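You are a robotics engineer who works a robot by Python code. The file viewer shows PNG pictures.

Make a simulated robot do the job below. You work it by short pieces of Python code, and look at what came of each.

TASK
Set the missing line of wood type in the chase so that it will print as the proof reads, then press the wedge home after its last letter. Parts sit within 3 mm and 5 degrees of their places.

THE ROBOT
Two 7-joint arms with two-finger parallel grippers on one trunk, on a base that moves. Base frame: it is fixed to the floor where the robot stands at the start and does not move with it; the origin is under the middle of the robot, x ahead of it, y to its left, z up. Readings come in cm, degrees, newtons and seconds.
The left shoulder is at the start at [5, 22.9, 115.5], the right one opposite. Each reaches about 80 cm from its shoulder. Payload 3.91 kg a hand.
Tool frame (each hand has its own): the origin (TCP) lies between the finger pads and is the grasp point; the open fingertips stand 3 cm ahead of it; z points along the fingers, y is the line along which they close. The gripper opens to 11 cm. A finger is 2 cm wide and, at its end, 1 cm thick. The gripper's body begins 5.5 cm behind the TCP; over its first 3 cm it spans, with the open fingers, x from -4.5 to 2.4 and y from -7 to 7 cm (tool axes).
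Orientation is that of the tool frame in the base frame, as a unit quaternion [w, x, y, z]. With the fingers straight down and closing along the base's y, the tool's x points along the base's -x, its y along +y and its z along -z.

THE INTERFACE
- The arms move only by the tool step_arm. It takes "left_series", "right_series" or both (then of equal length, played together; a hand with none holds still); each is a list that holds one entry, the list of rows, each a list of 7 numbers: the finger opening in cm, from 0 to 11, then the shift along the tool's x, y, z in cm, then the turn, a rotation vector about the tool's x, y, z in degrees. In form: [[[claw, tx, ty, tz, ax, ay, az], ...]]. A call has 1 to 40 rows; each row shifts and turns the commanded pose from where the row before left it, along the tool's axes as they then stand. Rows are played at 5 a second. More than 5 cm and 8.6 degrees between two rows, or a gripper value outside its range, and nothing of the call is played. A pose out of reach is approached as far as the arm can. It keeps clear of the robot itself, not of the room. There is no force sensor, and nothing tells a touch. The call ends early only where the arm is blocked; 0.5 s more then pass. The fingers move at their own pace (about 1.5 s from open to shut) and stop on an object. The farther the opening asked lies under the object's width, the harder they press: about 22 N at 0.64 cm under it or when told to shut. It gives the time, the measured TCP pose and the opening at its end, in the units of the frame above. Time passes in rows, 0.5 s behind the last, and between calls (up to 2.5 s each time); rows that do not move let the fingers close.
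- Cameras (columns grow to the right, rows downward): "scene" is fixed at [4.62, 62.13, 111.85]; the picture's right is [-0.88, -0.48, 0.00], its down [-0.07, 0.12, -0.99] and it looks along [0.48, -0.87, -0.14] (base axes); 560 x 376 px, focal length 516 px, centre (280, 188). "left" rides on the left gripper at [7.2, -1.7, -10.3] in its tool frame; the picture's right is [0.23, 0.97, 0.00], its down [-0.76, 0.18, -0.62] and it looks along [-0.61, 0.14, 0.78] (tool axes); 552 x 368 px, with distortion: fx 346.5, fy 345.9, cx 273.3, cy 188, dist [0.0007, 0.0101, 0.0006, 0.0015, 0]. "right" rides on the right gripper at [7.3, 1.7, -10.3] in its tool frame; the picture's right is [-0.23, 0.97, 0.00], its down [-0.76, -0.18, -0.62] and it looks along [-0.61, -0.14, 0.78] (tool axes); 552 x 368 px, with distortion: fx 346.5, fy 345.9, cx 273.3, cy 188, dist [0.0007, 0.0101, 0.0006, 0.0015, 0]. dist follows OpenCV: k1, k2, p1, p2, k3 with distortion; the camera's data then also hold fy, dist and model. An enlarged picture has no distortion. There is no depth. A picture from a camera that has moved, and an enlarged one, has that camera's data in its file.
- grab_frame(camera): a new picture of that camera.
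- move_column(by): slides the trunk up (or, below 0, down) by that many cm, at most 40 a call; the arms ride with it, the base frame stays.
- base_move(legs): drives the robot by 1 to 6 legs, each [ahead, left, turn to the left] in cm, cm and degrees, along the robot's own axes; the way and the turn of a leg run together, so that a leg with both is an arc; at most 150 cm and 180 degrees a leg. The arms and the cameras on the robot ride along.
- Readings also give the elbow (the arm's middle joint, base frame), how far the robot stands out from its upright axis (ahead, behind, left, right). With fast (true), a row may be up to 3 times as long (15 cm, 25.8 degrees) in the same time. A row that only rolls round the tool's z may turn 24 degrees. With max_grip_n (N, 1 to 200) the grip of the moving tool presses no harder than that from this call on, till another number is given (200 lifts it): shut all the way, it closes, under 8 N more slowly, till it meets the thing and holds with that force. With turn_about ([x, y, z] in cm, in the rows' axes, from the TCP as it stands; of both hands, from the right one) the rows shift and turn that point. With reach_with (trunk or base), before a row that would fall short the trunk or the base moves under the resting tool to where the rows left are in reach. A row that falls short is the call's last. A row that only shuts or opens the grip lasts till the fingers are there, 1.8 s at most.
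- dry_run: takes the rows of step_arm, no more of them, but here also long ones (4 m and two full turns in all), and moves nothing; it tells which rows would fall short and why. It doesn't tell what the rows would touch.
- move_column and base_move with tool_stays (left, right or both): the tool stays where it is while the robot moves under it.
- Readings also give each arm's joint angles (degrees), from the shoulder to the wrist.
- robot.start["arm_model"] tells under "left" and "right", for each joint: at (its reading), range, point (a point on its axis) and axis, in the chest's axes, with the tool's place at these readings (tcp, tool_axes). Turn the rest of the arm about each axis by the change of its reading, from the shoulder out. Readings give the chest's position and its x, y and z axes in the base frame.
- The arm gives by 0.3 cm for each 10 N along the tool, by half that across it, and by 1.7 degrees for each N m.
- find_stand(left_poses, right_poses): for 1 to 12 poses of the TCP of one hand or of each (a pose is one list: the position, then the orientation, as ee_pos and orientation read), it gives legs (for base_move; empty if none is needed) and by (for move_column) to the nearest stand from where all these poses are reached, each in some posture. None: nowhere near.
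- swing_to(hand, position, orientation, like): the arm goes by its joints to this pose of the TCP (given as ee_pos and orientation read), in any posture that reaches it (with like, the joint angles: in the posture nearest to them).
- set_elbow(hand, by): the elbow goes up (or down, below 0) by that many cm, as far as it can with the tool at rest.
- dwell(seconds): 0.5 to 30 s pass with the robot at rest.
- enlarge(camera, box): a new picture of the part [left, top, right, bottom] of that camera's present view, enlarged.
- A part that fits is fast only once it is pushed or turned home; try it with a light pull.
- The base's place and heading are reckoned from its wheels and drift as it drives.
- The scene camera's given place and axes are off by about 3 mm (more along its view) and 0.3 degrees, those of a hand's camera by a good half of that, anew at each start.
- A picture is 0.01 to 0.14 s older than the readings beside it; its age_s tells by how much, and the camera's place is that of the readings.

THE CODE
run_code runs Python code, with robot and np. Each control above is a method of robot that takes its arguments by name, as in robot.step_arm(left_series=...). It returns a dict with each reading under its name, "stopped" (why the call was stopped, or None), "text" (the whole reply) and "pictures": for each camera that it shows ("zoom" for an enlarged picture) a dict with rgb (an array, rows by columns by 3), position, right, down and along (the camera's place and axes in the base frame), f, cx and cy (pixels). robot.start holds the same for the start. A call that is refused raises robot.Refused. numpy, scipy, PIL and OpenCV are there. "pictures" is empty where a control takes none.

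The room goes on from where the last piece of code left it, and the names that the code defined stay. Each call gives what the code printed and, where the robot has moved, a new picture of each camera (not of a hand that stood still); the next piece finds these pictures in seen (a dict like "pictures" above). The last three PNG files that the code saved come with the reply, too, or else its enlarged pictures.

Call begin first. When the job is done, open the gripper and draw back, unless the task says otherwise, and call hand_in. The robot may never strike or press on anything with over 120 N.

Request:
begin()

```text
The code runs in /workdir/runs/start0.
time: 0.0
left_ee_pos: [39.48, 13.49, 107.01]
left_orientation: [0.001, -0.002, 1.0, 0.0]
left_finger_gap: 11.01
left_joint angles: [114.1, 40.1, -98.4, 112.7, -70.3, 89.8, -108.7]
left_elbow: [27.7, 41.65, 125.58]
right_ee_pos: [36.44, -20.14, 110.95]
right_orientation: [0.0, 0.0, 1.0, 0.0]
right_finger_gap: 11.0
right_joint angles: [90.3, 49.4, -61.2, 118.5, -75.0, 115.2, -107.4]
right_elbow: [26.74, -45.24, 116.64]
trunk travel left (down, up): [-37.5, 12.8]
robot x, y, heading: [-0.09, 0.16, -0.1]
stands out: [43.9, 29.5, 47.6, 52.1]
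chest position: [-0.0, 0.02, 115.5]
chest axes: [[1.0, 0.0, 0.0], [0.0, 1.0, 0.0], [0.0, 0.0, 1.0]]
at 0 s; pictures: scene, right, left
```

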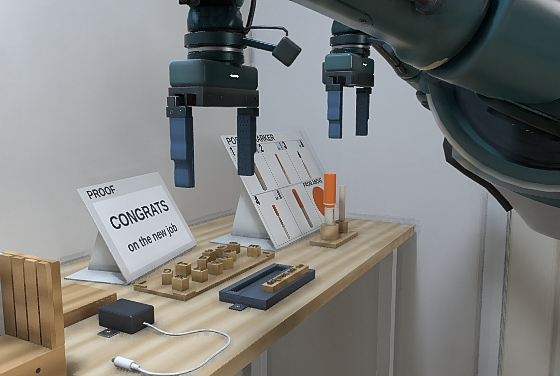

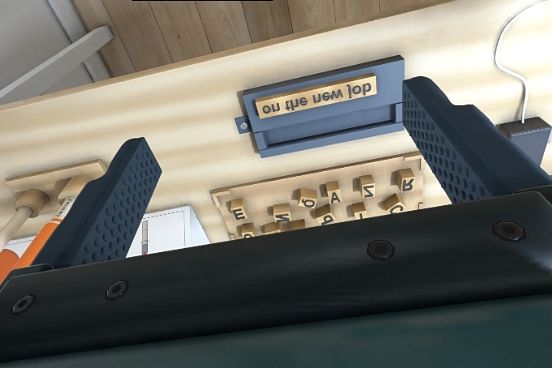

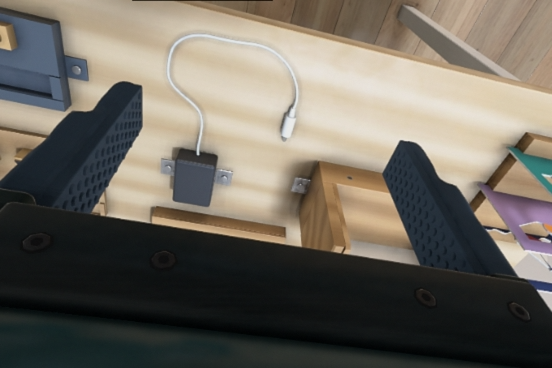

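```python
print(robot.start.keys())
for k,v in robot.start['pictures'].items():
    print(k,{a:b for a,b in v.items() if a!='rgb'})
print(robot.start['arm_model'])
r=robot.enlarge(camera='scene',box=[140,220,330,330])
r=robot.enlarge(camera='right',box=[200,40,440,240])
r=robot.enlarge(camera='scene',box=[60,130,360,290])
```

```text
dict_keys(['stopped', 'text', 'time', 'left_ee_pos', 'left_orientation', 'left_finger_gap', 'left_joint angles', 'left_elbow', 'right_ee_pos', 'right_orientation', 'right_finger_gap', 'right_joint angles', 'right_elbow', 'trunk travel left (down, up)', 'robot x, y, heading', 'stands out', 'chest position', 'chest axes', 'pictures', 'arm_model'])
scene {'position': array([  4.62,  62.13, 111.85]), 'right': array([-0.876 , -0.4823,  0.    ]), 'down': array([-0.0687,  0.1249, -0.9898]), 'along': array([ 0.4773, -0.8671, -0.1426]), 'f': 516.5, 'cx': 280.0, 'cy': 188.0, 'age_s': 0.115}
right {'position': array([ 29.11, -18.44, 121.19]), 'right': array([0.226 , 0.9741, 0.0013]), 'down': array([ 0.762 , -0.1776,  0.6227]), 'along': array([ 0.6068, -0.1398, -0.7824]), 'f': 346.5, 'cx': 273.3, 'cy': 188.0, 'fy': 345.9, 'dist': array([0.0007, 0.0101, 0.0006, 0.0015, 0.    ]), 'model': 'radial', 'age_s': 0.035}
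left {'position': array([ 32.17,  11.87, 117.4 ]), 'right': array([-2.292e-01,  9.734e-01, -4.000e-04]), 'down': array([0.76  , 0.1793, 0.6247]), 'along': array([ 0.6081,  0.1429, -0.7809]), 'f': 346.5, 'cx': 273.3, 'cy': 188.0, 'fy': 345.9, 'dist': array([0.0007, 0.0101, 0.0006, 0.0015, 0.    ]), 'model': 'radial', 'age_s': 0.025}
{'left': {'at': [114.09, 40.13, -98.36, 112.67, -70.35, 89.81, -108.74], 'range': [[-66.0, 170.0], [-23.0, 147.0], [-147.0, 147.0], [2.0, 144.0], [-164.0, 164.0], [-115.0, 115.0], [-172.0, 172.0]], 'point': [[5.0, 16.46, 0.0], [5.0, 22.9, 0.0], [11.49, 28.89, 2.9], [27.92, 41.37, 9.93], [32.8, 32.89, 10.58], [39.39, 13.58, 10.52], [39.4, 13.58, 5.02]], 'axis': [[0.0, -1.0, 0.0], [-0.4082, 0.0, 0.9129], [-0.698, -0.6445, -0.3121], [0.3183, 0.1112, -0.9415], [-0.3229, 0.9464, 0.0027], [0.9464, 0.3229, 0.0008], [-0.001, 0.0004, 1.0]], 'slides': [False, False, False, False, False, False, False], 'tcp': [39.41, 13.57, -8.48], 'tool_axes': [[-1.0, -0.0017, -0.001], [-0.0017, 1.0, -0.0004], [0.001, -0.0004, -1.0]]}, 'right': {'at': [90.27, 49.36, -61.15, 118.49, -74.99, 115.16, -107.44], 'range': [[-66.0, 170.0], [-23.0, 147.0], [-147.0, 147.0], [2.0, 144.0], [-164.0, 164.0], [-115.0, 115.0], [-172.0, 172.0]], 'point': [[5.0, -16.46, 0.0], [5.0, -22.9, 0.0], [11.06, -29.96, 0.03], [26.52, -45.28, 1.07], [30.9, -37.78, 5.62], [36.43, -20.17, 14.3], [36.43, -20.17, 8.8]], 'axis': [[0.0, -1.0, 0.0], [0.0047, 0.0, -1.0], [0.6513, -0.7588, 0.0031], [-0.3702, -0.3143, 0.8742], [0.2714, 0.8634, 0.4253], [-0.954, 0.2999, 0.0], [0.0001, 0.0002, -1.0]], 'slides': [False, False, False, False, False, False, False], 'tcp': [36.44, -20.17, -4.7], 'tool_axes': [[-1.0, 0.0001, -0.0001], [0.0001, 1.0, 0.0002], [0.0001, 0.0002, -1.0]]}}
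at 0 s; pictures: 002_zoom.png, 003_zoom.png, 004_zoom.png
```

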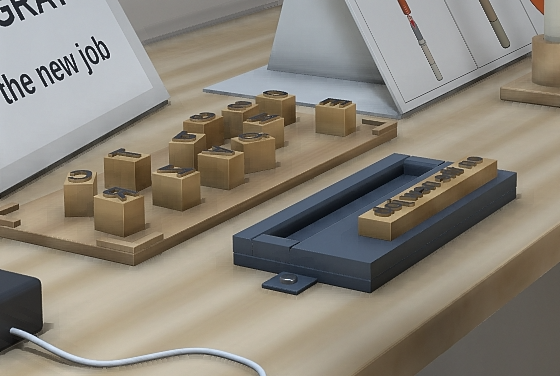

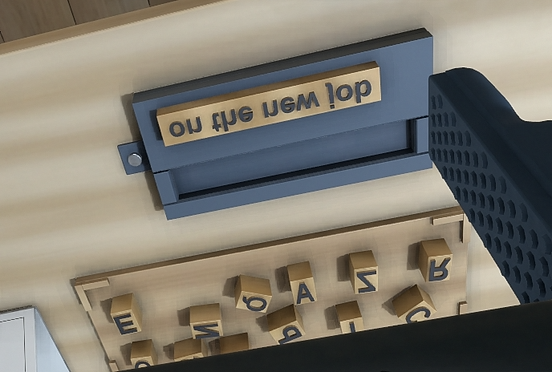

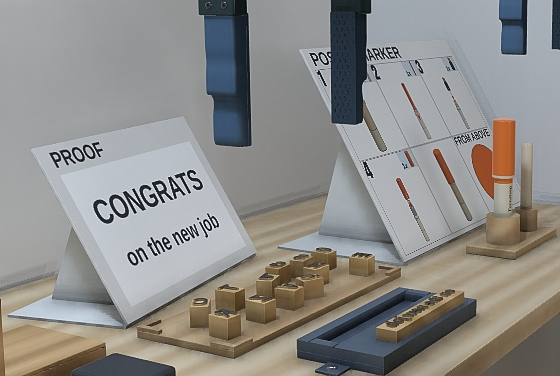

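```python
import numpy as np, cv2
from scipy.spatial.transform import Rotation as Rot
from PIL import Image
np.set_printoptions(precision=2,suppress=True)
S={'last':robot.start}
def q2R(q): return Rot.from_quat([q[1],q[2],q[3],q[0]]).as_matrix()
def R2q(R):
    q=Rot.from_matrix(R).as_quat(); return [float(q[3]),float(q[0]),float(q[1]),float(q[2])]
def ray(p,u,v):
    fx=p['f'];fy=p.get('fy',fx)
    if 'dist' in p and p['dist'] is not None:
        K=np.array([[fx,0,p['cx']],[0,fy,p['cy']],[0,0,1]])
        x,y=cv2.undistortPoints(np.array([[[u,v]]],float),K,np.array(p['dist'],float))[0,0]
    else: x=(u-p['cx'])/fx;y=(v-p['cy'])/fy
    d=np.array(p['along'])+x*np.array(p['right'])+y*np.array(p['down'])
    return np.array(p['position'],float),d/np.linalg.norm(d)
def onz(p,u,v,z):
    o,d=ray(p,u,v); return o+d*(z-o[2])/d[2]
def proj(p,X):
    X=np.atleast_2d(np.array(X,float))-np.array(p['position'])
    z=X@np.array(p['along']);x=X@np.array(p['right'])/z;y=X@np.array(p['down'])/z
    if 'dist' in p and p['dist'] is not None:
        k1,k2,p1,p2,k3=p['dist'];r2=x*x+y*y;f=1+k1*r2+k2*r2*r2+k3*r2**3
        x,y=x*f+2*p1*x*y+p2*(r2+2*x*x),y*f+p1*(r2+2*y*y)+2*p2*x*y
    return np.c_[p['cx']+p['f']*x,p['cy']+p.get('fy',p['f'])*y]
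def tri(obs):
    A=np.zeros((3,3));b=np.zeros(3);rs=[]
    for p,u,v in obs:
        o,d=ray(p,u,v);M=np.eye(3)-np.outer(d,d);A+=M;b+=M@o;rs.append((o,M))
    X=np.linalg.solve(A,b)
    return X,[round(float(np.linalg.norm(M@(X-o))),2) for o,M in rs]
P0=robot.start['pictures']
def zs(u,v): return 140+u*190/560, 220+v*(190/560)  # approx
zA=robot.enlarge(camera='scene',box=[140,220,330,330])['pictures']['zoom']
zB=robot.enlarge(camera='right',box=[200,40,440,240])['pictures']['zoom']
print({a:b for a,b in zA.items() if a!='rgb'},zA['rgb'].shape)
print({a:b for a,b in zB.items() if a!='rgb'},zB['rgb'].shape)
# chase near-left top corner, etc
print(tri([(zA,371,266),(zB,432,37)]))
print(tri([(zA,516,172),(zB,133,103)]))
print(tri([(zA,334,103),(zB,124,322)]))
print(tri([(zA,119,195),(zB,439,268)]))
print(tri([(zA,390,222),(zB,379,67)]))
```

```text
{'position': array([  4.62,  62.13, 111.85]), 'right': array([-0.88, -0.48,  0.  ]), 'down': array([-0.07,  0.12, -0.99]), 'along': array([ 0.48, -0.87, -0.14]), 'f': 1522.4, 'cx': 412.6, 'cy': -68.4, 'age_s': 0.115} (376, 560, 3)
{'position': array([ 29.11, -18.44, 121.19]), 'right': array([0.23, 0.97, 0.  ]), 'down': array([ 0.76, -0.18,  0.62]), 'along': array([ 0.61, -0.14, -0.78]), 'f': 643.5, 'cx': 189.7, 'cy': 275.4, 'age_s': 0.035} (372, 552, 3)
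(array([45.18, -6.98, 81.72]), [0.1, 0.1])
(array([ 45.09, -25.75,  81.97]), [0.16, 0.16])
(array([ 62.53, -31.46,  83.01]), [0.28, 0.28])
(array([62.52, -6.75, 83.01]), [0.19, 0.19])
(array([ 45.85, -10.44,  83.03]), [0.19, 0.19])
at 0 s; pictures: 005_zoom.png, 006_zoom.png
```

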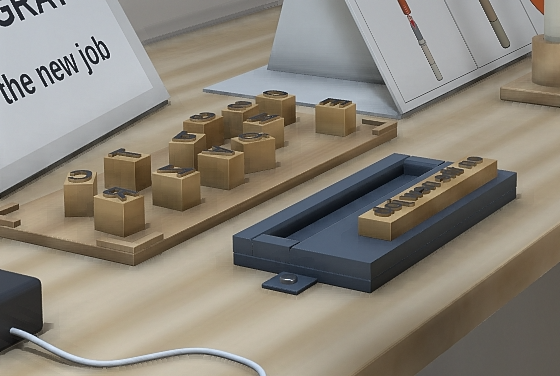

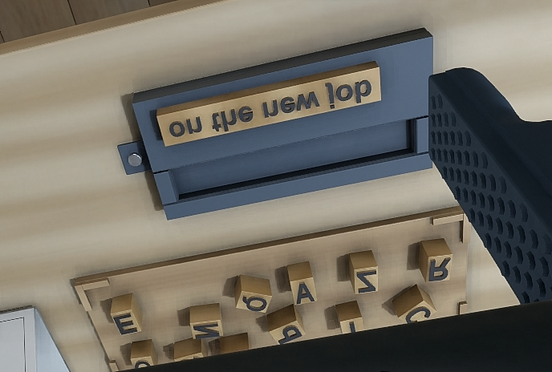

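```python
sc=P0['scene']
for n,(u,v) in dict(proof_fl=(128,283),proof_fr=(197,245),proof_bl=(63,277),poster_fl=(277,251),poster_fr=(325,228),marker=(333,246),tray_nl=(185,300),tray_nr=(275,256),tray_fl=(134,288),charger=(133,333)).items():
    print(n,onz(sc,u,v,80))
R0=np.diag([-1.,1,-1])
def Rz(a): return Rot.from_euler('z',a,degrees=True).as_matrix()
def Ry(a): return Rot.from_euler('y',a,degrees=True).as_matrix()
def Rx(a): return Rot.from_euler('x',a,degrees=True).as_matrix()
GR={'left':11.,'right':11.}
def pose(h):
    r=S['last']; return np.array(r[h+'_ee_pos'],float),q2R(r[h+'_orientation'])
def mkrows(p0,Ra,p1,Rb,g,ds=2.5,da=6.,nmin=1):
    rv=Rot.from_matrix(Ra.T@Rb).as_rotvec()
    n=max(nmin,int(np.ceil(np.linalg.norm(p1-p0)/ds)),int(np.ceil(np.degrees(np.linalg.norm(rv))/da)))
    rows=[];Rc=Ra.copy();dR=Rot.from_rotvec(rv/n).as_matrix()
    for i in range(n):
        t=Rc.T@(p1-p0)/n
        rows.append([float(g)]+[float(a) for a in t]+[float(a) for a in np.degrees(rv/n)])
        Rc=Rc@dR
    return rows
def play(h,rows,**kw):
    for i in range(0,len(rows),40):
        r=robot.step_arm(**{h+'_series':[rows[i:i+40]]},**kw); S['last']=r
        if r['stopped']: print('STOPPED',r['stopped']); break
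    return r
def goto(h,p1,Rb=None,g=None,ds=2.5,da=6.,verbose=True,**kw):
    p0,Ra=pose(h); p1=np.array(p1,float)
    if Rb is None: Rb=Ra
    if g is not None: GR[h]=g
    r=play(h,mkrows(p0,Ra,p1,Rb,GR[h],ds,da),**kw)
    p,R=pose(h)
    if verbose: print(h,'at',p,'err',p-p1,'ang',np.degrees(Rot.from_matrix(R@Rb.T).as_rotvec()),'gap',r[h+'_finger_gap'])
    return r
def dry(h,p1,Rb,p0=None,Ra=None):
    if p0 is None: p0,Ra=pose(h)
    return robot.dry_run(**{h+'_series':[mkrows(p0,Ra,np.array(p1,float),Rb,GR[h],5,8)]})['text']
print(dry('right',[54,-17,101],Ry(25)@Rz(13)@R0))
```

```text
proof_fl [75.5  -6.76 80.  ]
proof_fr [ 81.83 -35.99  80.  ]
proof_bl [89.39 -3.26 80.  ]
poster_fl [ 61.95 -40.56  80.  ]
poster_fr [ 62.1  -68.53  80.  ]
marker [ 52.28 -51.16  80.  ]
tray_nl [60.21 -4.85 80.  ]
tray_nr [ 60.26 -36.6   80.  ]
tray_fl [72.43 -5.2  80.  ]
charger [58.2  9.5 80. ]
every row is in reach
at 0 s; pictures: scene
```

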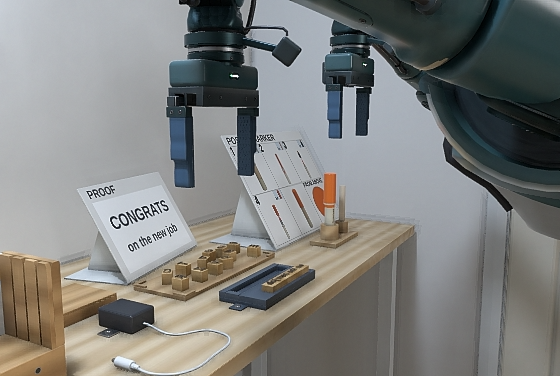

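```python
Rv=Ry(25)@Rz(13)@R0
r=goto('right',[57,-17,101],Rv)
print(r['text'])
```

```text
right at [ 56.89 -17.18 100.81] err [-0.11 -0.18 -0.19] ang [ 0.13  0.02 -0.21] gap 11.0
time: 2.6
left_ee_pos: [39.45, 13.58, 107.05]
left_orientation: [0.001, -0.002, 1.0, 0.0]
left_finger_gap: 11.01
left_joint angles: [113.9, 40.1, -98.3, 112.7, -70.5, 89.8, -108.7]
left_elbow: [27.98, 41.4, 125.58]
right_ee_pos: [56.89, -17.18, 100.81]
right_orientation: [-0.215, -0.109, 0.97, 0.026]
right_finger_gap: 11.0
right_joint angles: [93.4, 7.3, -94.8, 26.2, -75.9, 114.7, -172.1]
right_elbow: [36.03, -24.53, 117.29]
right joints allow a turn about the tool's z of: [340.0, 0.0]
trunk travel left (down, up): [-37.5, 12.8]
robot x, y, heading: [-0.09, 0.16, -0.1]
stands out: [70.4, 29.5, 47.5, 30.8]
chest position: [-0.01, 0.0, 115.57]
chest axes: [[1.0, -0.0001, 0.0002], [0.0001, 1.0, 0.0005], [-0.0002, -0.0005, 1.0]]
at 3 s; pictures: scene, right
```

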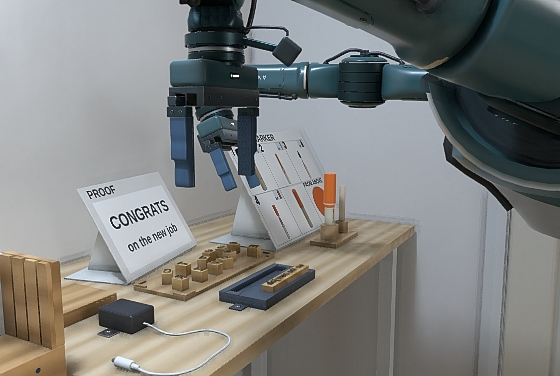

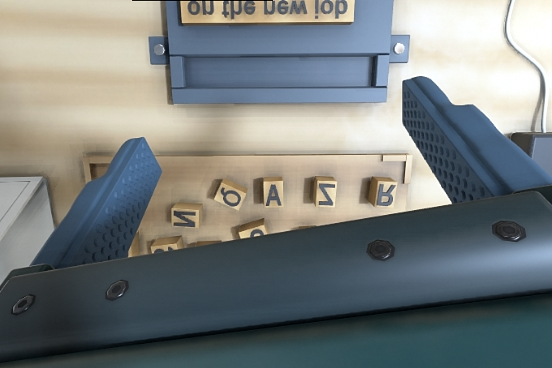

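```python
V1=seen['right']
z1=robot.enlarge(camera='right',box=[140,0,420,120])['pictures']['zoom']
z2=robot.enlarge(camera='right',box=[140,140,420,270])['pictures']['zoom']
print(V1['position'],V1['along'],V1['right'])
print(onz(P0['right'],300,35,80),onz(P0['right'],100,85,80),onz(P0['left'],300,35,80))
```

```text
[ 54.45 -17.1  113.33] [ 0.23 -0.   -0.97] [ 0.  1. -0.]
[ 40.29 -17.91  80.  ] [ 40.44 -42.88  80.  ] [41.17 16.76 80.  ]
at 3 s; pictures: 011_zoom.png, 012_zoom.png
```

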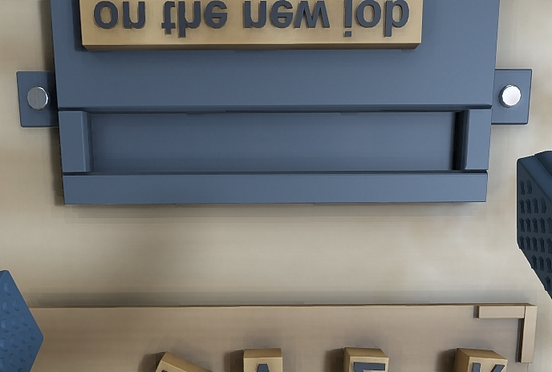

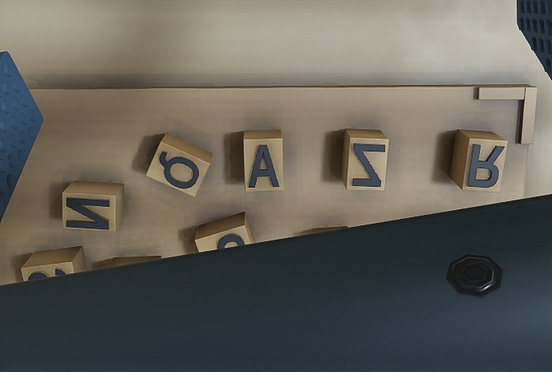

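```python
r=robot.base_move(legs=[[9,0,0]]); S['last']=r
print(r['text'])
```

```text
time: 4.0
left_ee_pos: [48.05, 13.54, 106.97]
left_orientation: [0.0, -0.002, 1.0, 0.0]
left_finger_gap: 11.01
left_joint angles: [113.9, 40.1, -98.3, 112.7, -70.5, 89.8, -108.7]
left_elbow: [36.4, 41.27, 125.48]
right_ee_pos: [65.61, -16.93, 100.79]
right_orientation: [-0.215, -0.109, 0.97, 0.025]
right_finger_gap: 11.0
right_joint angles: [93.4, 7.3, -94.8, 26.2, -75.9, 114.6, -172.0]
right_elbow: [44.61, -24.98, 117.15]
trunk travel left (down, up): [-37.6, 12.7]
robot x, y, heading: [8.61, 0.0, 0.0]
stands out: [70.4, 29.5, 47.6, 30.8]
chest position: [8.75, -0.01, 115.6]
chest axes: [[1.0, -0.0003, -0.0005], [0.0003, 1.0, 0.0], [0.0005, 0.0, 1.0]]
at 4 s; pictures: scene, right, left
```

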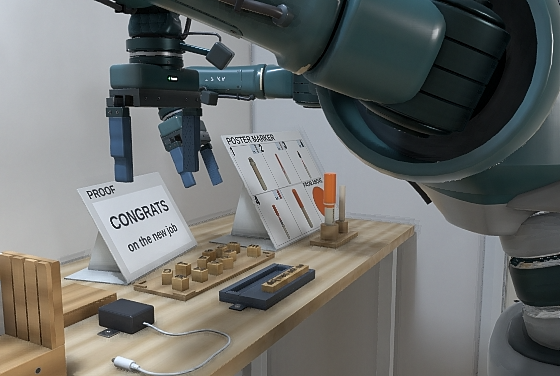

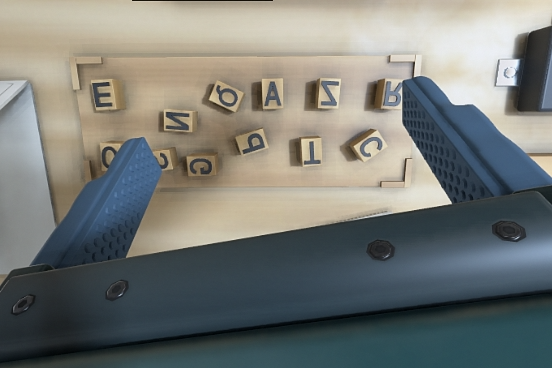

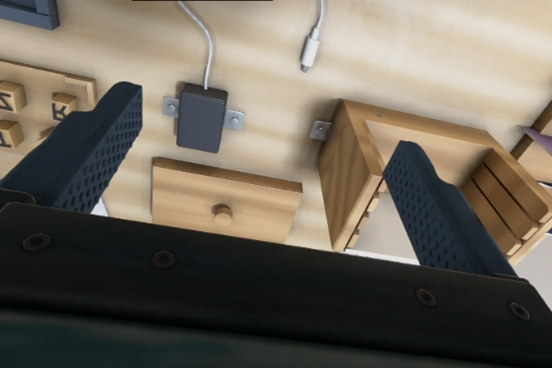

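```python
V2=seen['right']
z3=robot.enlarge(camera='right',box=[60,45,260,195])['pictures']['zoom']
z4=robot.enlarge(camera='right',box=[230,45,430,195])['pictures']['zoom']
z5=robot.enlarge(camera='scene',box=[210,200,420,340])['pictures']['zoom']
```

```text
at 4 s; pictures: 015_zoom.png, 016_zoom.png, 017_zoom.png
```

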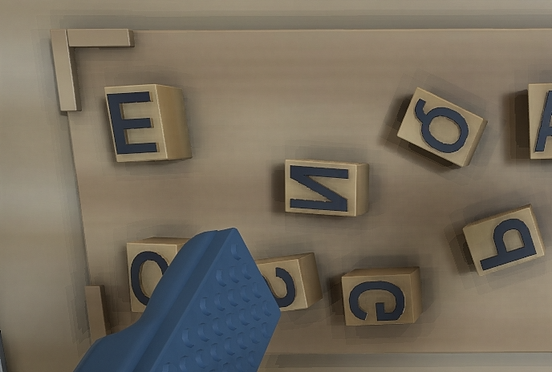

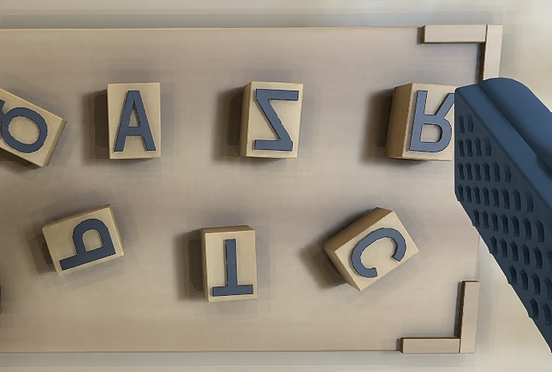

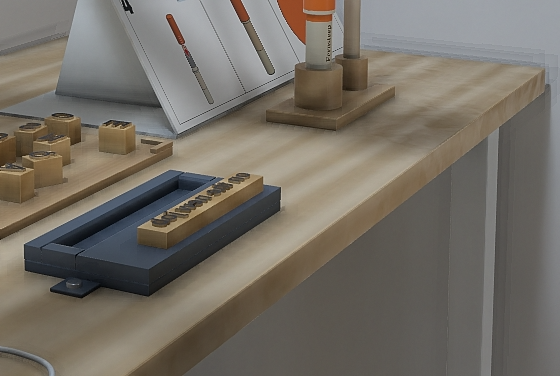

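```python
z6=robot.enlarge(camera='scene',box=[0,230,240,376])['pictures']['zoom']
z7=robot.enlarge(camera='scene',box=[205,255,325,320])['pictures']['zoom']
r=goto('right',[66,-24,101],Ry(18)@Rz(5)@R0)
print(r['text'])
```

```text
right at [ 65.93 -24.14 101.  ] err [-0.07 -0.14  0.  ] ang [-0.18 -0.16  0.13] gap 11.0
time: 5.1
left_ee_pos: [48.07, 13.56, 106.99]
left_orientation: [0.0, -0.002, 1.0, 0.0]
left_finger_gap: 11.01
left_joint angles: [113.9, 40.2, -98.3, 112.7, -70.5, 89.8, -108.7]
left_elbow: [36.4, 41.27, 125.48]
right_ee_pos: [65.93, -24.14, 101.0]
right_orientation: [-0.155, -0.044, 0.987, 0.005]
right_finger_gap: 11.0
right_joint angles: [95.1, 22.2, -94.9, 43.2, -78.2, 108.2, -163.1]
right_elbow: [42.76, -32.77, 117.84]
right joints allow a turn about the tool's z of: [340.0, -10.0]
trunk travel left (down, up): [-37.6, 12.7]
robot x, y, heading: [8.65, 0.0, 0.0]
stands out: [68.4, 29.5, 47.6, 38.8]
chest position: [8.76, -0.0, 115.61]
chest axes: [[1.0, -0.0002, -0.0001], [0.0002, 1.0, -0.0001], [0.0001, 0.0001, 1.0]]
at 5 s; pictures: scene, right, 018_zoom.png, 019_zoom.png
```

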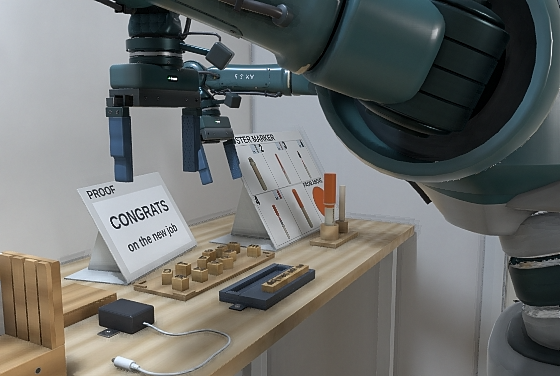

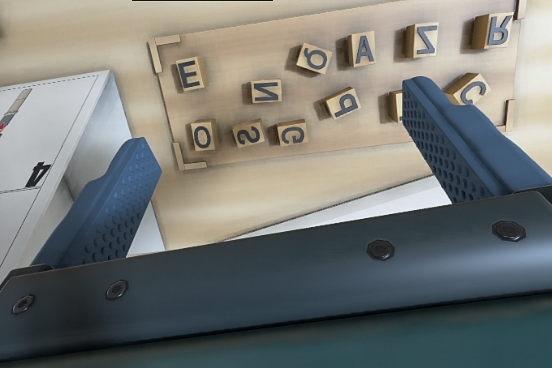

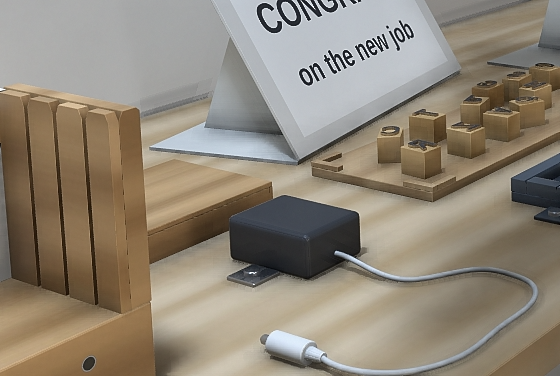

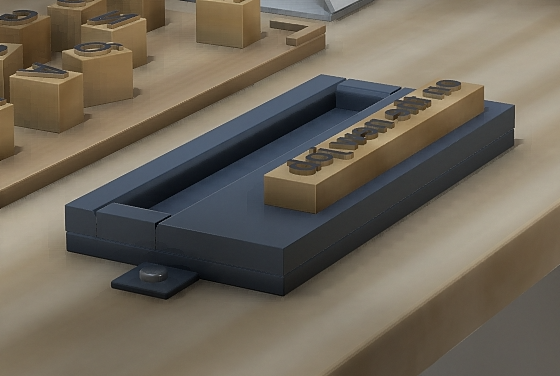

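```python
V3=seen['right']
print(dry('right',[55,-35,118],Ry(12)@Rz(5)@R0))
print(dry('left',[58,16,120],Ry(15)@Rz(-13)@R0))
```

```text
every row is in reach
every row is in reach
at 5 s; pictures: scene
```

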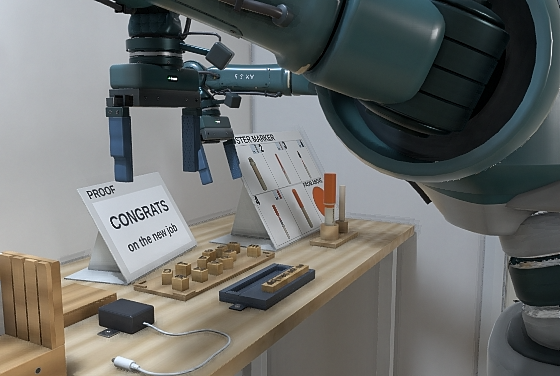

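```python
r=goto('right',[55,-24,112],Ry(12)@Rz(5)@R0)
r=goto('right',[48,-35,118],Ry(12)@Rz(5)@R0)
r=goto('left',[54,16,120],Ry(12)@Rz(-13)@R0)
print(r['text'])
```

```text
right at [ 55.09 -23.97 112.06] err [0.09 0.03 0.06] ang [-0.18  0.18  0.09] gap 11.0
right at [ 47.66 -35.32 117.97] err [-0.34 -0.32 -0.03] ang [ 0.39 -0.04 -0.09] gap 11.0
left at [ 53.97  16.02 120.04] err [-0.03  0.02  0.04] ang [ 0.15 -0.24 -0.29] gap 11.01
time: 10.1
left_ee_pos: [53.97, 16.02, 120.04]
left_orientation: [-0.102, 0.115, 0.988, -0.01]
left_finger_gap: 11.01
left_joint angles: [123.5, 29.5, -99.8, 76.9, -53.8, 111.2, -142.4]
left_elbow: [37.22, 36.37, 130.88]
right_ee_pos: [47.69, -35.28, 117.98]
right_orientation: [-0.104, -0.043, 0.994, 0.007]
right_finger_gap: 11.0
right_joint angles: [136.2, 59.1, -113.9, 92.3, -59.4, 115.6, -150.9]
right_elbow: [26.45, -48.66, 127.37]
left joints allow a turn about the tool's z of: [30.0, -330.0]
trunk travel left (down, up): [-37.6, 12.7]
robot x, y, heading: [8.65, 0.0, 0.0]
stands out: [54.6, 29.5, 43.2, 55.3]
chest position: [8.71, 0.07, 115.66]
chest axes: [[1.0, -0.0003, 0.0], [0.0003, 1.0, 0.0], [0.0, 0.0, 1.0]]
at 10 s; pictures: scene, right, left
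```

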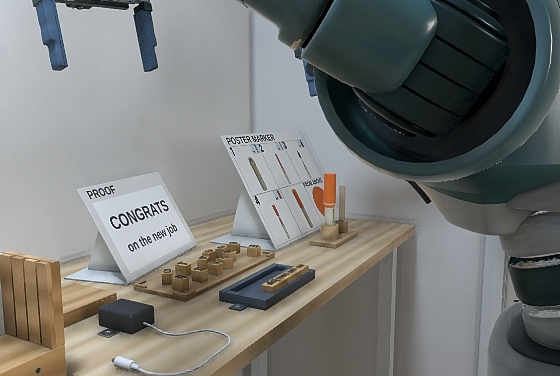

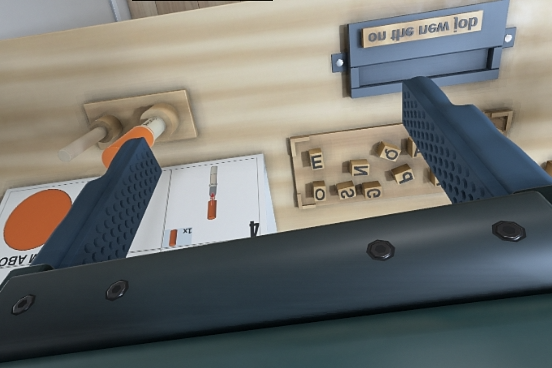

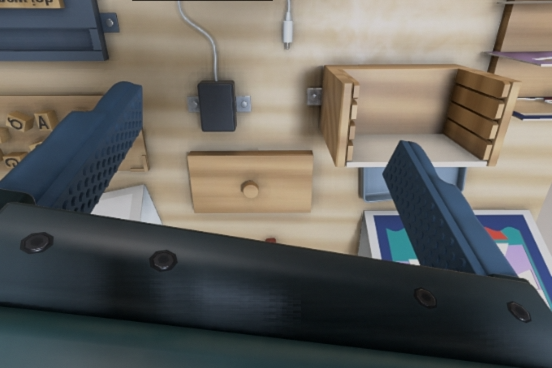

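```python
print(onz(seen['left'],270,241,80))
r=goto('left',[60,14,118],Ry(-5)@Rz(-13)@R0)
```

```text
[85.52 15.55 80.  ]
left at [ 59.99  13.91 117.88] err [-0.01 -0.09 -0.12] ang [-0.2   0.29  0.23] gap 11.01
at 11 s; pictures: scene, left
```

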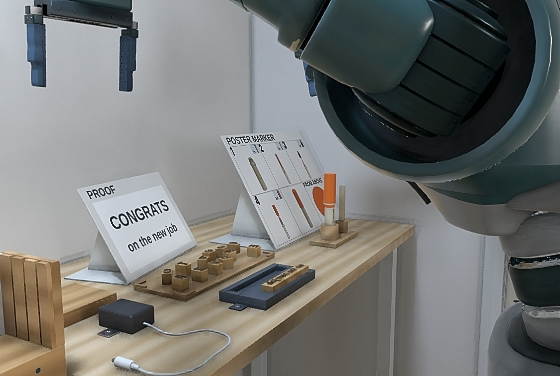

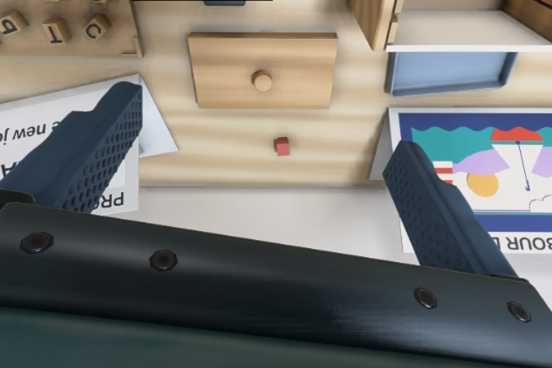

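```python
L1=seen['left']
zl=robot.enlarge(camera='left',box=[237,116,327,176])['pictures']['zoom']
print(onz(L1,283,143,80),onz(L1,283,151,82))
zs_=robot.enlarge(camera='scene',box=[0,240,120,320])['pictures']['zoom']
```

```text
[85.98 15.67 80.  ] [86.15 15.64 82.  ]
at 11 s; pictures: 031_zoom.png, 032_zoom.png
```

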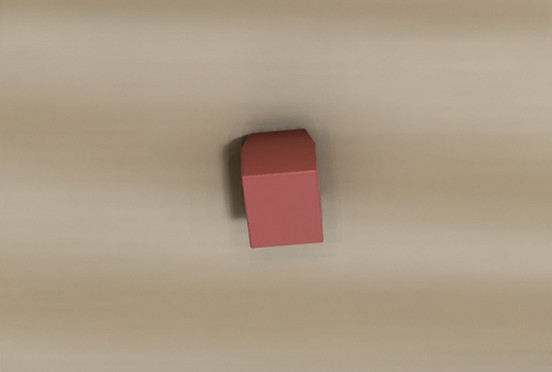

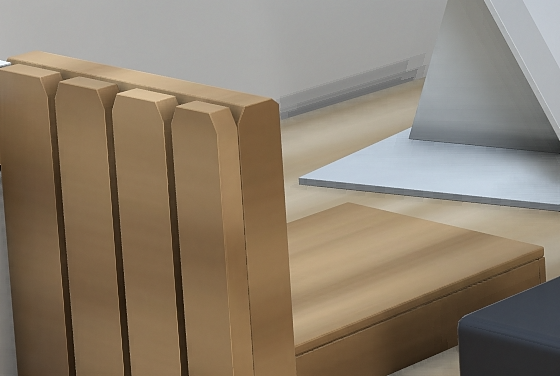

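```python
r=goto('right',[50,-20,108],Rz(0)@R0)
print(r['right_joint angles'])
print(dry('right',[52,-8,98],Rz(-90)@R0))
```

```text
right at [ 50.35 -19.7  108.08] err [0.35 0.3  0.08] ang [0.   0.23 0.11] gap 11.0
[126.6, 45.8, -114.3, 109.1, -65.3, 85.6, -123.2]
every row is in reach
at 13 s; pictures: scene, right
```

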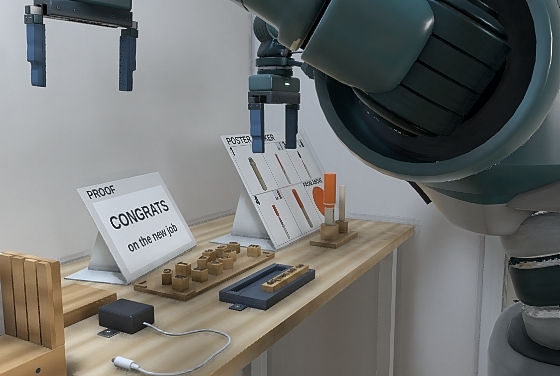

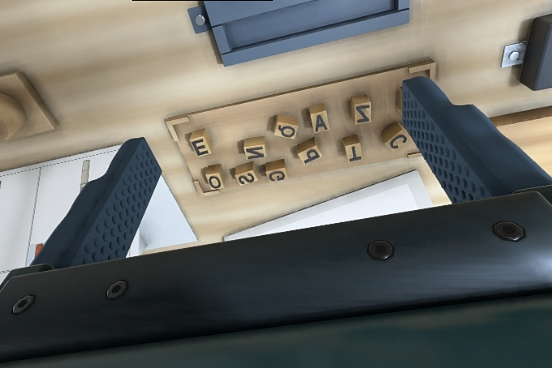

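```python
def tiles(cam,box=(0,0,552,276),k=3):
    w=552/k;h=368/k;out=[]
    nx=max(1,int(np.ceil((box[2]-box[0])/w-1e-6)));ny=max(1,int(np.ceil((box[3]-box[1])/h-1e-6)))
    for j in range(ny):
        for i in range(nx):
            x=box[0]+(0 if nx==1 else i*(box[2]-box[0]-w)/(nx-1));y=box[1]+(0 if ny==1 else j*(box[3]-box[1]-h)/(ny-1))
            out.append(robot.enlarge(camera=cam,box=[int(round(x)),int(round(y)),int(round(x+w)),int(round(y+h))])['pictures']['zoom'])
    return out
def ortho(ps,z,xr,yr,ppc=40,grid=True,name=None):
    # robot's view: up=+x, left=+y
    H=int((xr[1]-xr[0])*ppc);W=int((yr[1]-yr[0])*ppc)
    xs=xr[1]-(np.arange(H)+.5)/ppc;ys=yr[1]-(np.arange(W)+.5)/ppc
    Y,X=np.meshgrid(ys,xs);Pt=np.c_[X.ravel(),Y.ravel(),np.full(X.size,z)]
    img=np.zeros((H,W,3),np.uint8)
    if isinstance(ps,dict): ps=[ps]
    for p in ps:
        uv=proj(p,Pt).astype(np.float32)-0.5
        mx=uv[:,0].reshape(H,W);my=uv[:,1].reshape(H,W)
        h,w=p['rgb'].shape[:2]
        m=(mx>=-.5)&(mx<=w-.5)&(my>=-.5)&(my<=h-.5)
        o=cv2.remap(np.ascontiguousarray(p['rgb']),mx,my,cv2.INTER_CUBIC,borderMode=cv2.BORDER_REPLICATE);img[m]=o[m]
    out=img.copy()
    if grid:
        for x in range(int(np.ceil(xr[0])),int(xr[1])+1):
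            v=int((xr[1]-x)*ppc);cv2.line(out,(0,v),(8,v),(255,0,0),1);cv2.putText(out,str(x),(10,v+4),0,.4,(255,255,0),1)
        for y in range(int(np.ceil(yr[0])),int(np.floor(yr[1]))+1):
            u=int((yr[1]-y)*ppc);cv2.line(out,(u,0),(u,8),(255,0,0),1);cv2.putText(out,str(y),(u-10,20),0,.35,(255,255,0),1)
        for x in range(int(np.ceil(xr[0])),int(xr[1])+1):
            for y in range(int(np.ceil(yr[0])),int(np.floor(yr[1]))+1):
                cv2.circle(out,(int((yr[1]-y)*ppc),int((xr[1]-x)*ppc)),1,(255,0,0),-1)
    if name: Image.fromarray(out).save(name)
    return img
r=goto('right',[52,-16,100],Rx(-20)@Rz(-77)@R0)
print(r['right_joint angles'])
C1=tiles('right',k=2)
C1f=robot.grab_frame(camera='right')['pictures']['right']
print(C1f['position'],C1f['along'])
o=ortho(C1,82,(43,57),(-28,-4),name='o1.png')
```

```text
right at [ 51.95 -16.09  99.81] err [-0.05 -0.09 -0.19] ang [-0.16 -0.05 -0.29] gap 11.0
[122.3, 22.9, -126.3, 104.1, -72.0, 82.3, -35.0]
[ 52.05  -5.36 107.03] [-0.01 -0.85 -0.52]
at 17 s; pictures: scene, right, o1.png
```

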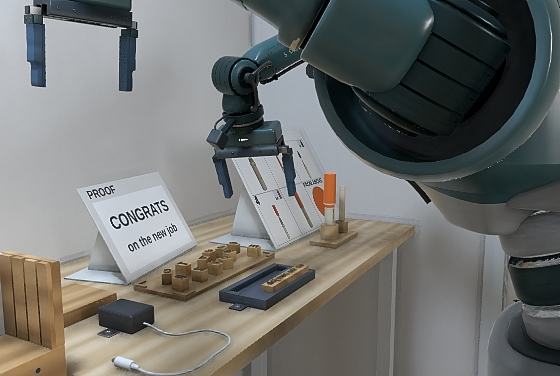

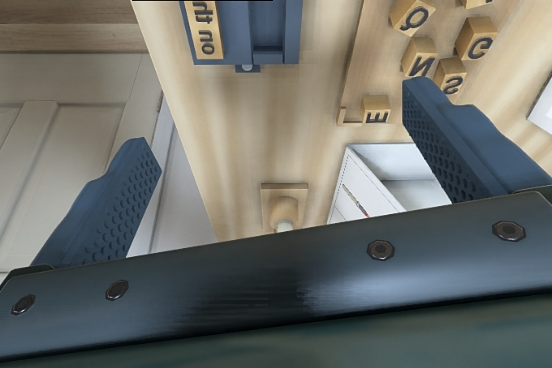

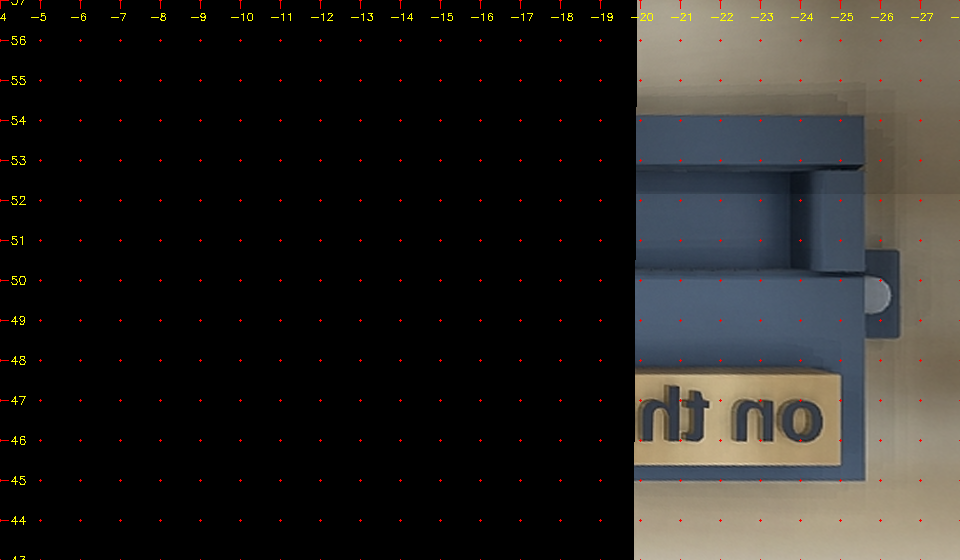

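```python
r=goto('right',[52,-17,96],Rx(22)@Rz(-77)@R0)
print(r['right_joint angles'])
C2=tiles('right',k=2)
C2f=robot.grab_frame(camera='right')['pictures']['right']
print(C2f['position'],C2f['along'])
o=ortho(C2,82,(43,57),(-28,-4),name='o1.png')
```

```text
right at [ 51.99 -16.9   96.09] err [-0.01  0.1   0.09] ang [ 0.12 -0.34 -0.08] gap 11.0
[109.7, 52.1, -118.5, 110.1, -67.8, 56.7, -55.1]
[ 51.85 -13.81 108.46] [ 0.   -0.28 -0.96]
at 19 s; pictures: scene, right, o1.png
```

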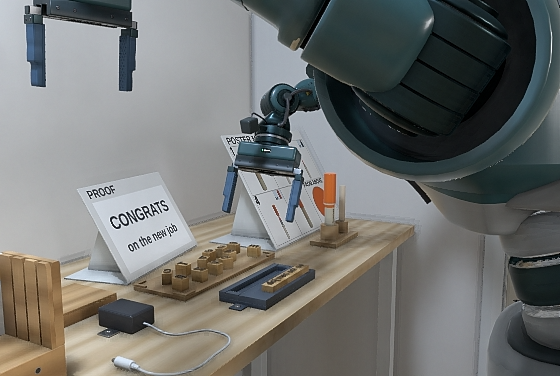

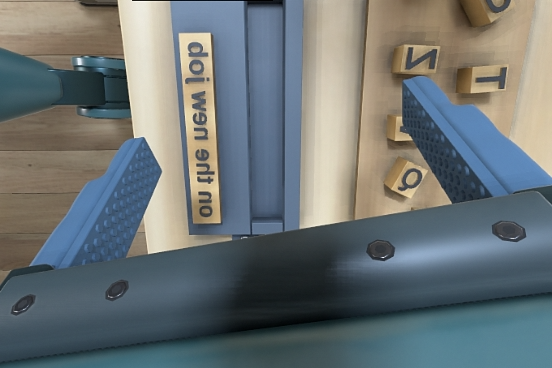

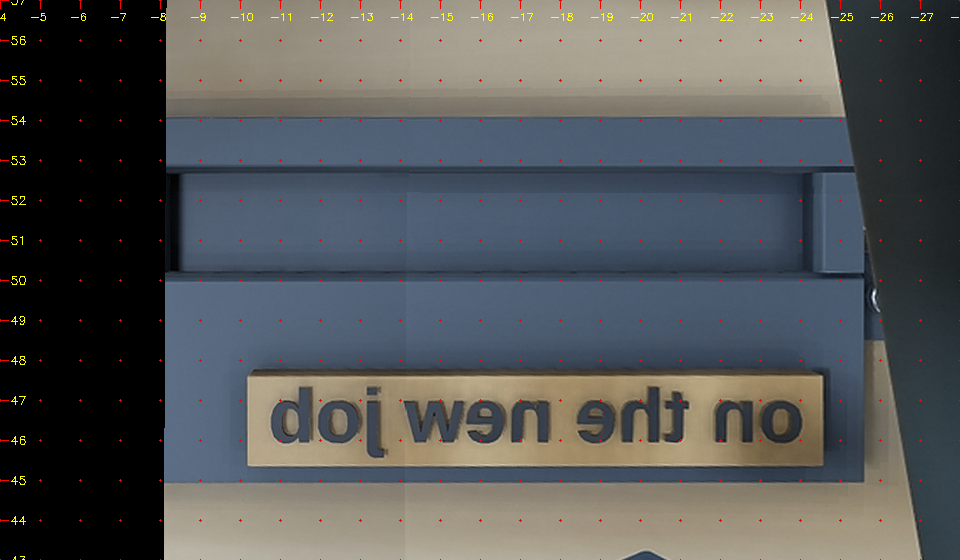

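```python
VIEWS=[]
def view(h,k=2,box=(0,0,552,276)):
    f=robot.grab_frame(camera=h)
    t=tiles(h,box=box,k=k)
    p=np.array(f[h+'_ee_pos'],float) if h+'_ee_pos' in f else pose(h)[0]
    R=q2R(f[h+'_orientation']) if h+'_orientation' in f else pose(h)[1]
    return dict(f=f['pictures'][h],t=t,p=p,R=R,h=h)
v=view('right');VIEWS.append(v)
def camrel(v):
    f=v['f'];Rc=np.c_[f['right'],f['down'],f['along']]
    return v['R'].T@(f['position']-v['p']),v['R'].T@Rc
np.set_printoptions(precision=3,suppress=True)
print(camrel(v))
r=goto('right',[51,-12.5,96],Rx(22)@Rz(-77)@R0); v=view('right');VIEWS.append(v);print(camrel(v))
o=ortho(v['t'],82,(43,57),(-28,-4),name='o1.png')
r=goto('right',[52,-16,97],Ry(20)@Rz(10)@R0);print(r['right_joint angles']); v=view('right');VIEWS.append(v);print(camrel(v))
o=ortho(v['t'],82,(43,57),(-28,-4),name='o2.png')
print(dry('right',[50,-16,97],Rz(-90)@R0))
```

```text
(array([  7.343,   1.623, -10.297]), array([[-0.229, -0.761, -0.607],
       [ 0.973, -0.18 , -0.142],
       [-0.001, -0.623,  0.782]]))
right at [ 51.03 -12.62  95.91] err [ 0.03 -0.12 -0.09] ang [0.198 0.277 0.208] gap 11.0
(array([  7.4  ,   1.668, -10.384]), array([[-0.228, -0.76 , -0.609],
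       [ 0.974, -0.18 , -0.14 ],
       [-0.003, -0.625,  0.781]]))
right at [ 52.   -15.97  97.05] err [0.   0.03 0.05] ang [ 0.164  0.137 -0.241] gap 11.0
[104.0, 34.1, -110.6, 91.7, -62.2, 89.1, -137.6]
(array([  7.337,   1.711, -10.373]), array([[-0.227, -0.76 , -0.609],
       [ 0.974, -0.178, -0.141],
       [-0.001, -0.625,  0.78 ]]))
every row is in reach
at 23 s; pictures: scene, right, o1.png, o2.png
```

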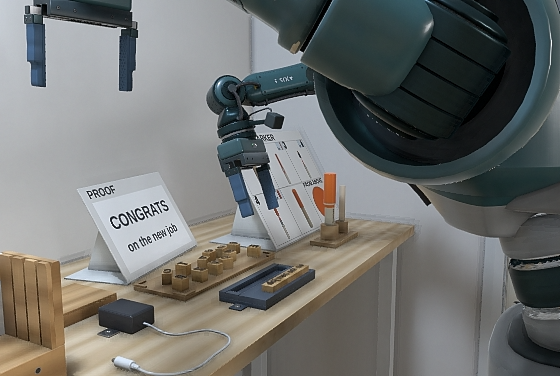

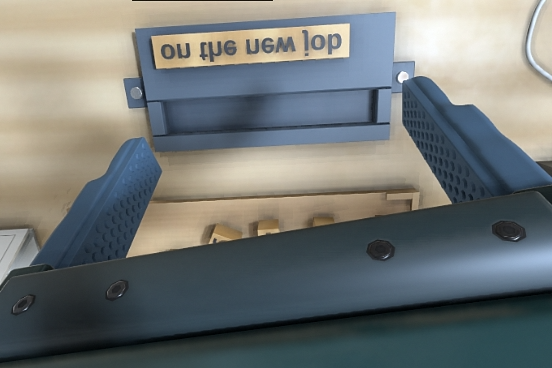

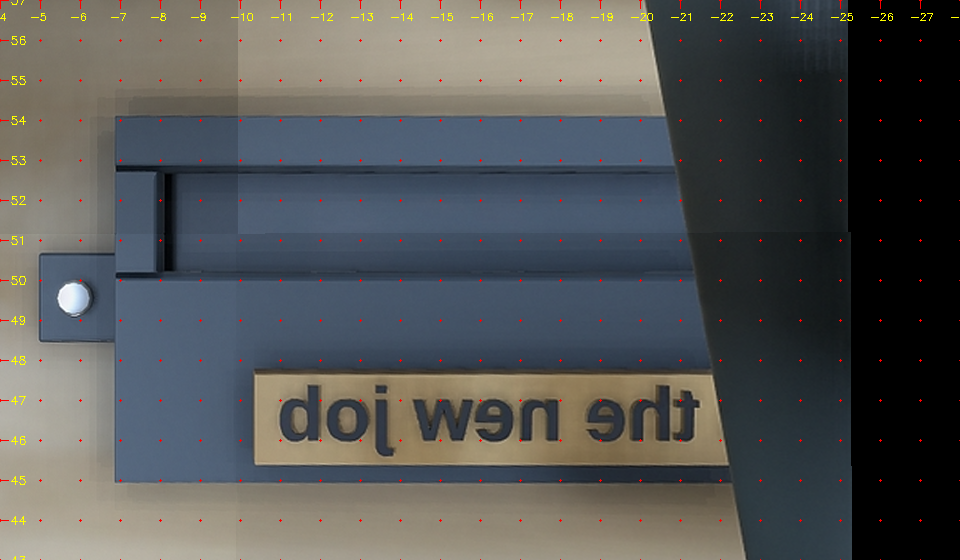

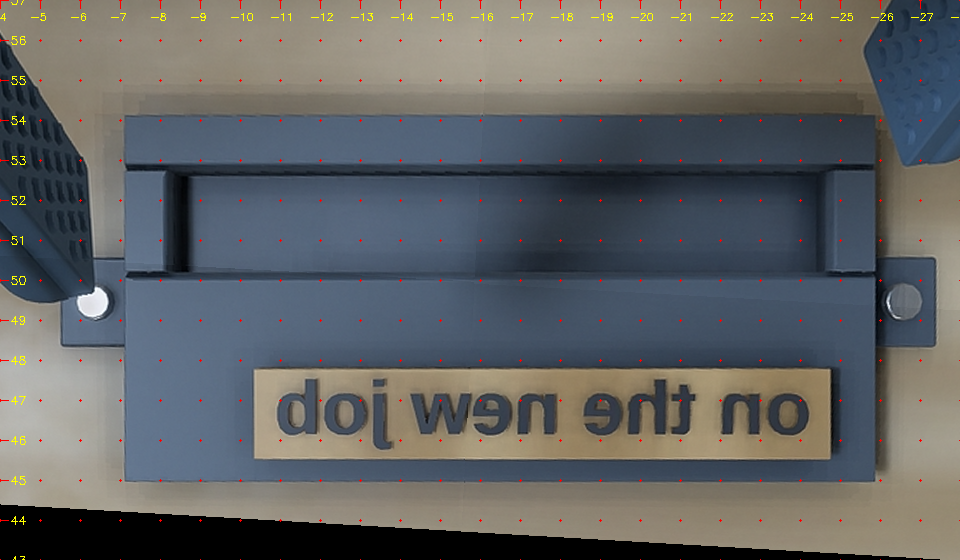

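```python
def yawto(h,p,yaw_from,yaw_to,**kw):
    # rotate explicitly through vertical-tool poses
    n=int(np.ceil(abs(yaw_to-yaw_from)/90)) or 1
    p0,_=pose(h)
    for i in range(1,n+1):
        r=goto(h,p0+(np.array(p,float)-p0)*i/n,Rz(yaw_from+(yaw_to-yaw_from)*i/n)@R0,verbose=(i==n),**kw)
    return r
r=goto('right',[51.5,-12,92],Rz(-90)@R0);print(r['right_joint angles']);VIEWS.append(view('right'))
r=goto('right',[54,-16,96],Rz(-170)@R0);print(r['right_joint angles']);VIEWS.append(view('right'))
print(dry('right',[49,-16,97],Ry(-20)@Rz(-170)@R0))
r=goto('right',[49,-16,97],Ry(-20)@Rz(-170)@R0);print(r['right_joint angles']);VIEWS.append(view('right'))
o=ortho(VIEWS[-1]['t'],82,(43,57),(-28,-4),name='o1.png')
print(dry('right',[51,-20,97],Rx(-15)@Rz(-257)@R0))
```

```text
right at [ 51.59 -11.88  91.97] err [ 0.09  0.12 -0.03] ang [-0.324 -0.     0.081] gap 11.0
[110.6, 28.4, -124.2, 106.4, -77.9, 62.9, -20.5]
right at [ 53.93 -16.17  95.99] err [-0.07 -0.17 -0.01] ang [ 0.03  -0.343 -0.13 ] gap 11.0
[117.4, 33.7, -127.1, 104.0, -71.6, 65.3, 49.0]
every row is in reach
right at [ 49.06 -15.86  97.06] err [0.06 0.14 0.06] ang [0.3   0.144 0.305] gap 11.0
[120.8, 42.3, -125.4, 129.4, -102.0, 62.9, 77.2]
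every row is in reach
at 31 s; pictures: scene, right, o1.png
```

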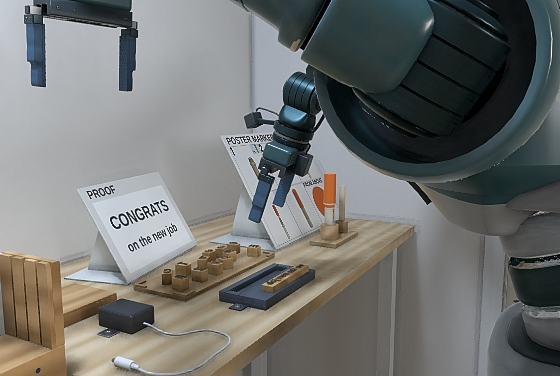

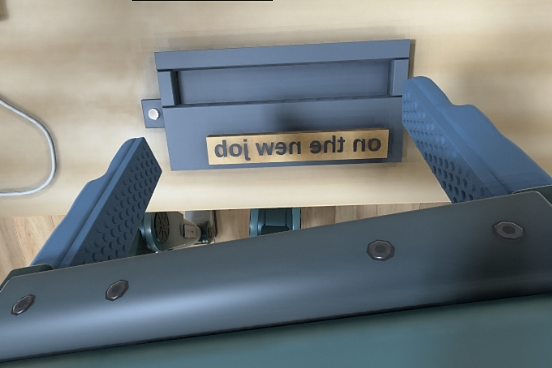

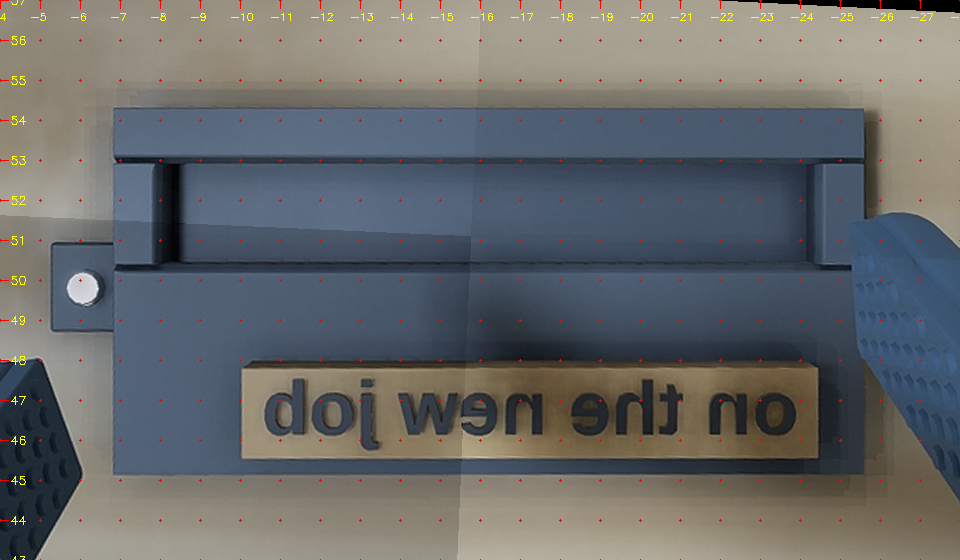

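```python
r=goto('right',[51,-18,97],Rx(-15)@Rz(-257)@R0);print(r['right_joint angles']);VIEWS.append(view('right'))
o=ortho(VIEWS[-1]['t'],82,(43,57),(-28,-4),name='o1.png')
r=goto('right',[55,-18,98],Rz(-180)@R0)
r=goto('right',[60,-18,98],Rz(-90)@R0)
TV=[]
for y in (-27,-18,-9):
    r=goto('right',[65,y,95],Rx(22)@Rz(-77)@R0);print(r['right_joint angles']);TV.append(view('right'))
o=ortho(TV[0]['t'],83,(58,74),(-37,-17),ppc=45,name='o2.png')
o=ortho(TV[2]['t'],83,(58,74),(-22,-2),ppc=45,name='o3.png')
```

```text
right at [ 50.78 -18.02  97.09] err [-0.22 -0.02  0.09] ang [-0.255 -0.362 -0.091] gap 11.0
[117.0, 32.0, -123.2, 109.6, -79.3, 80.6, 146.2]
right at [ 55.13 -18.    97.82] err [ 0.13  0.   -0.18] ang [-0.115  0.458  0.344] gap 11.0
right at [ 60.04 -17.95  98.18] err [0.04 0.05 0.18] ang [ 0.162  0.162 -0.081] gap 11.0
right at [ 65.03 -27.31  94.94] err [ 0.03 -0.31 -0.06] ang [ 0.203 -0.412 -0.09 ] gap 11.0
[91.8, 46.2, -99.1, 68.9, -64.9, 75.0, -84.6]
right at [ 65.05 -17.79  95.03] err [0.05 0.21 0.03] ang [-0.019  0.092 -0.247] gap 11.0
[93.1, 37.6, -100.5, 73.0, -66.1, 70.6, -72.5]
right at [64.9  -9.08 94.92] err [-0.1  -0.08 -0.08] ang [-0.192  0.123  0.342] gap 11.0
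[92.5, 27.2, -99.9, 71.7, -68.1, 67.9, -63.8]
at 45 s; pictures: scene, right, o1.png, o2.png, o3.png
```

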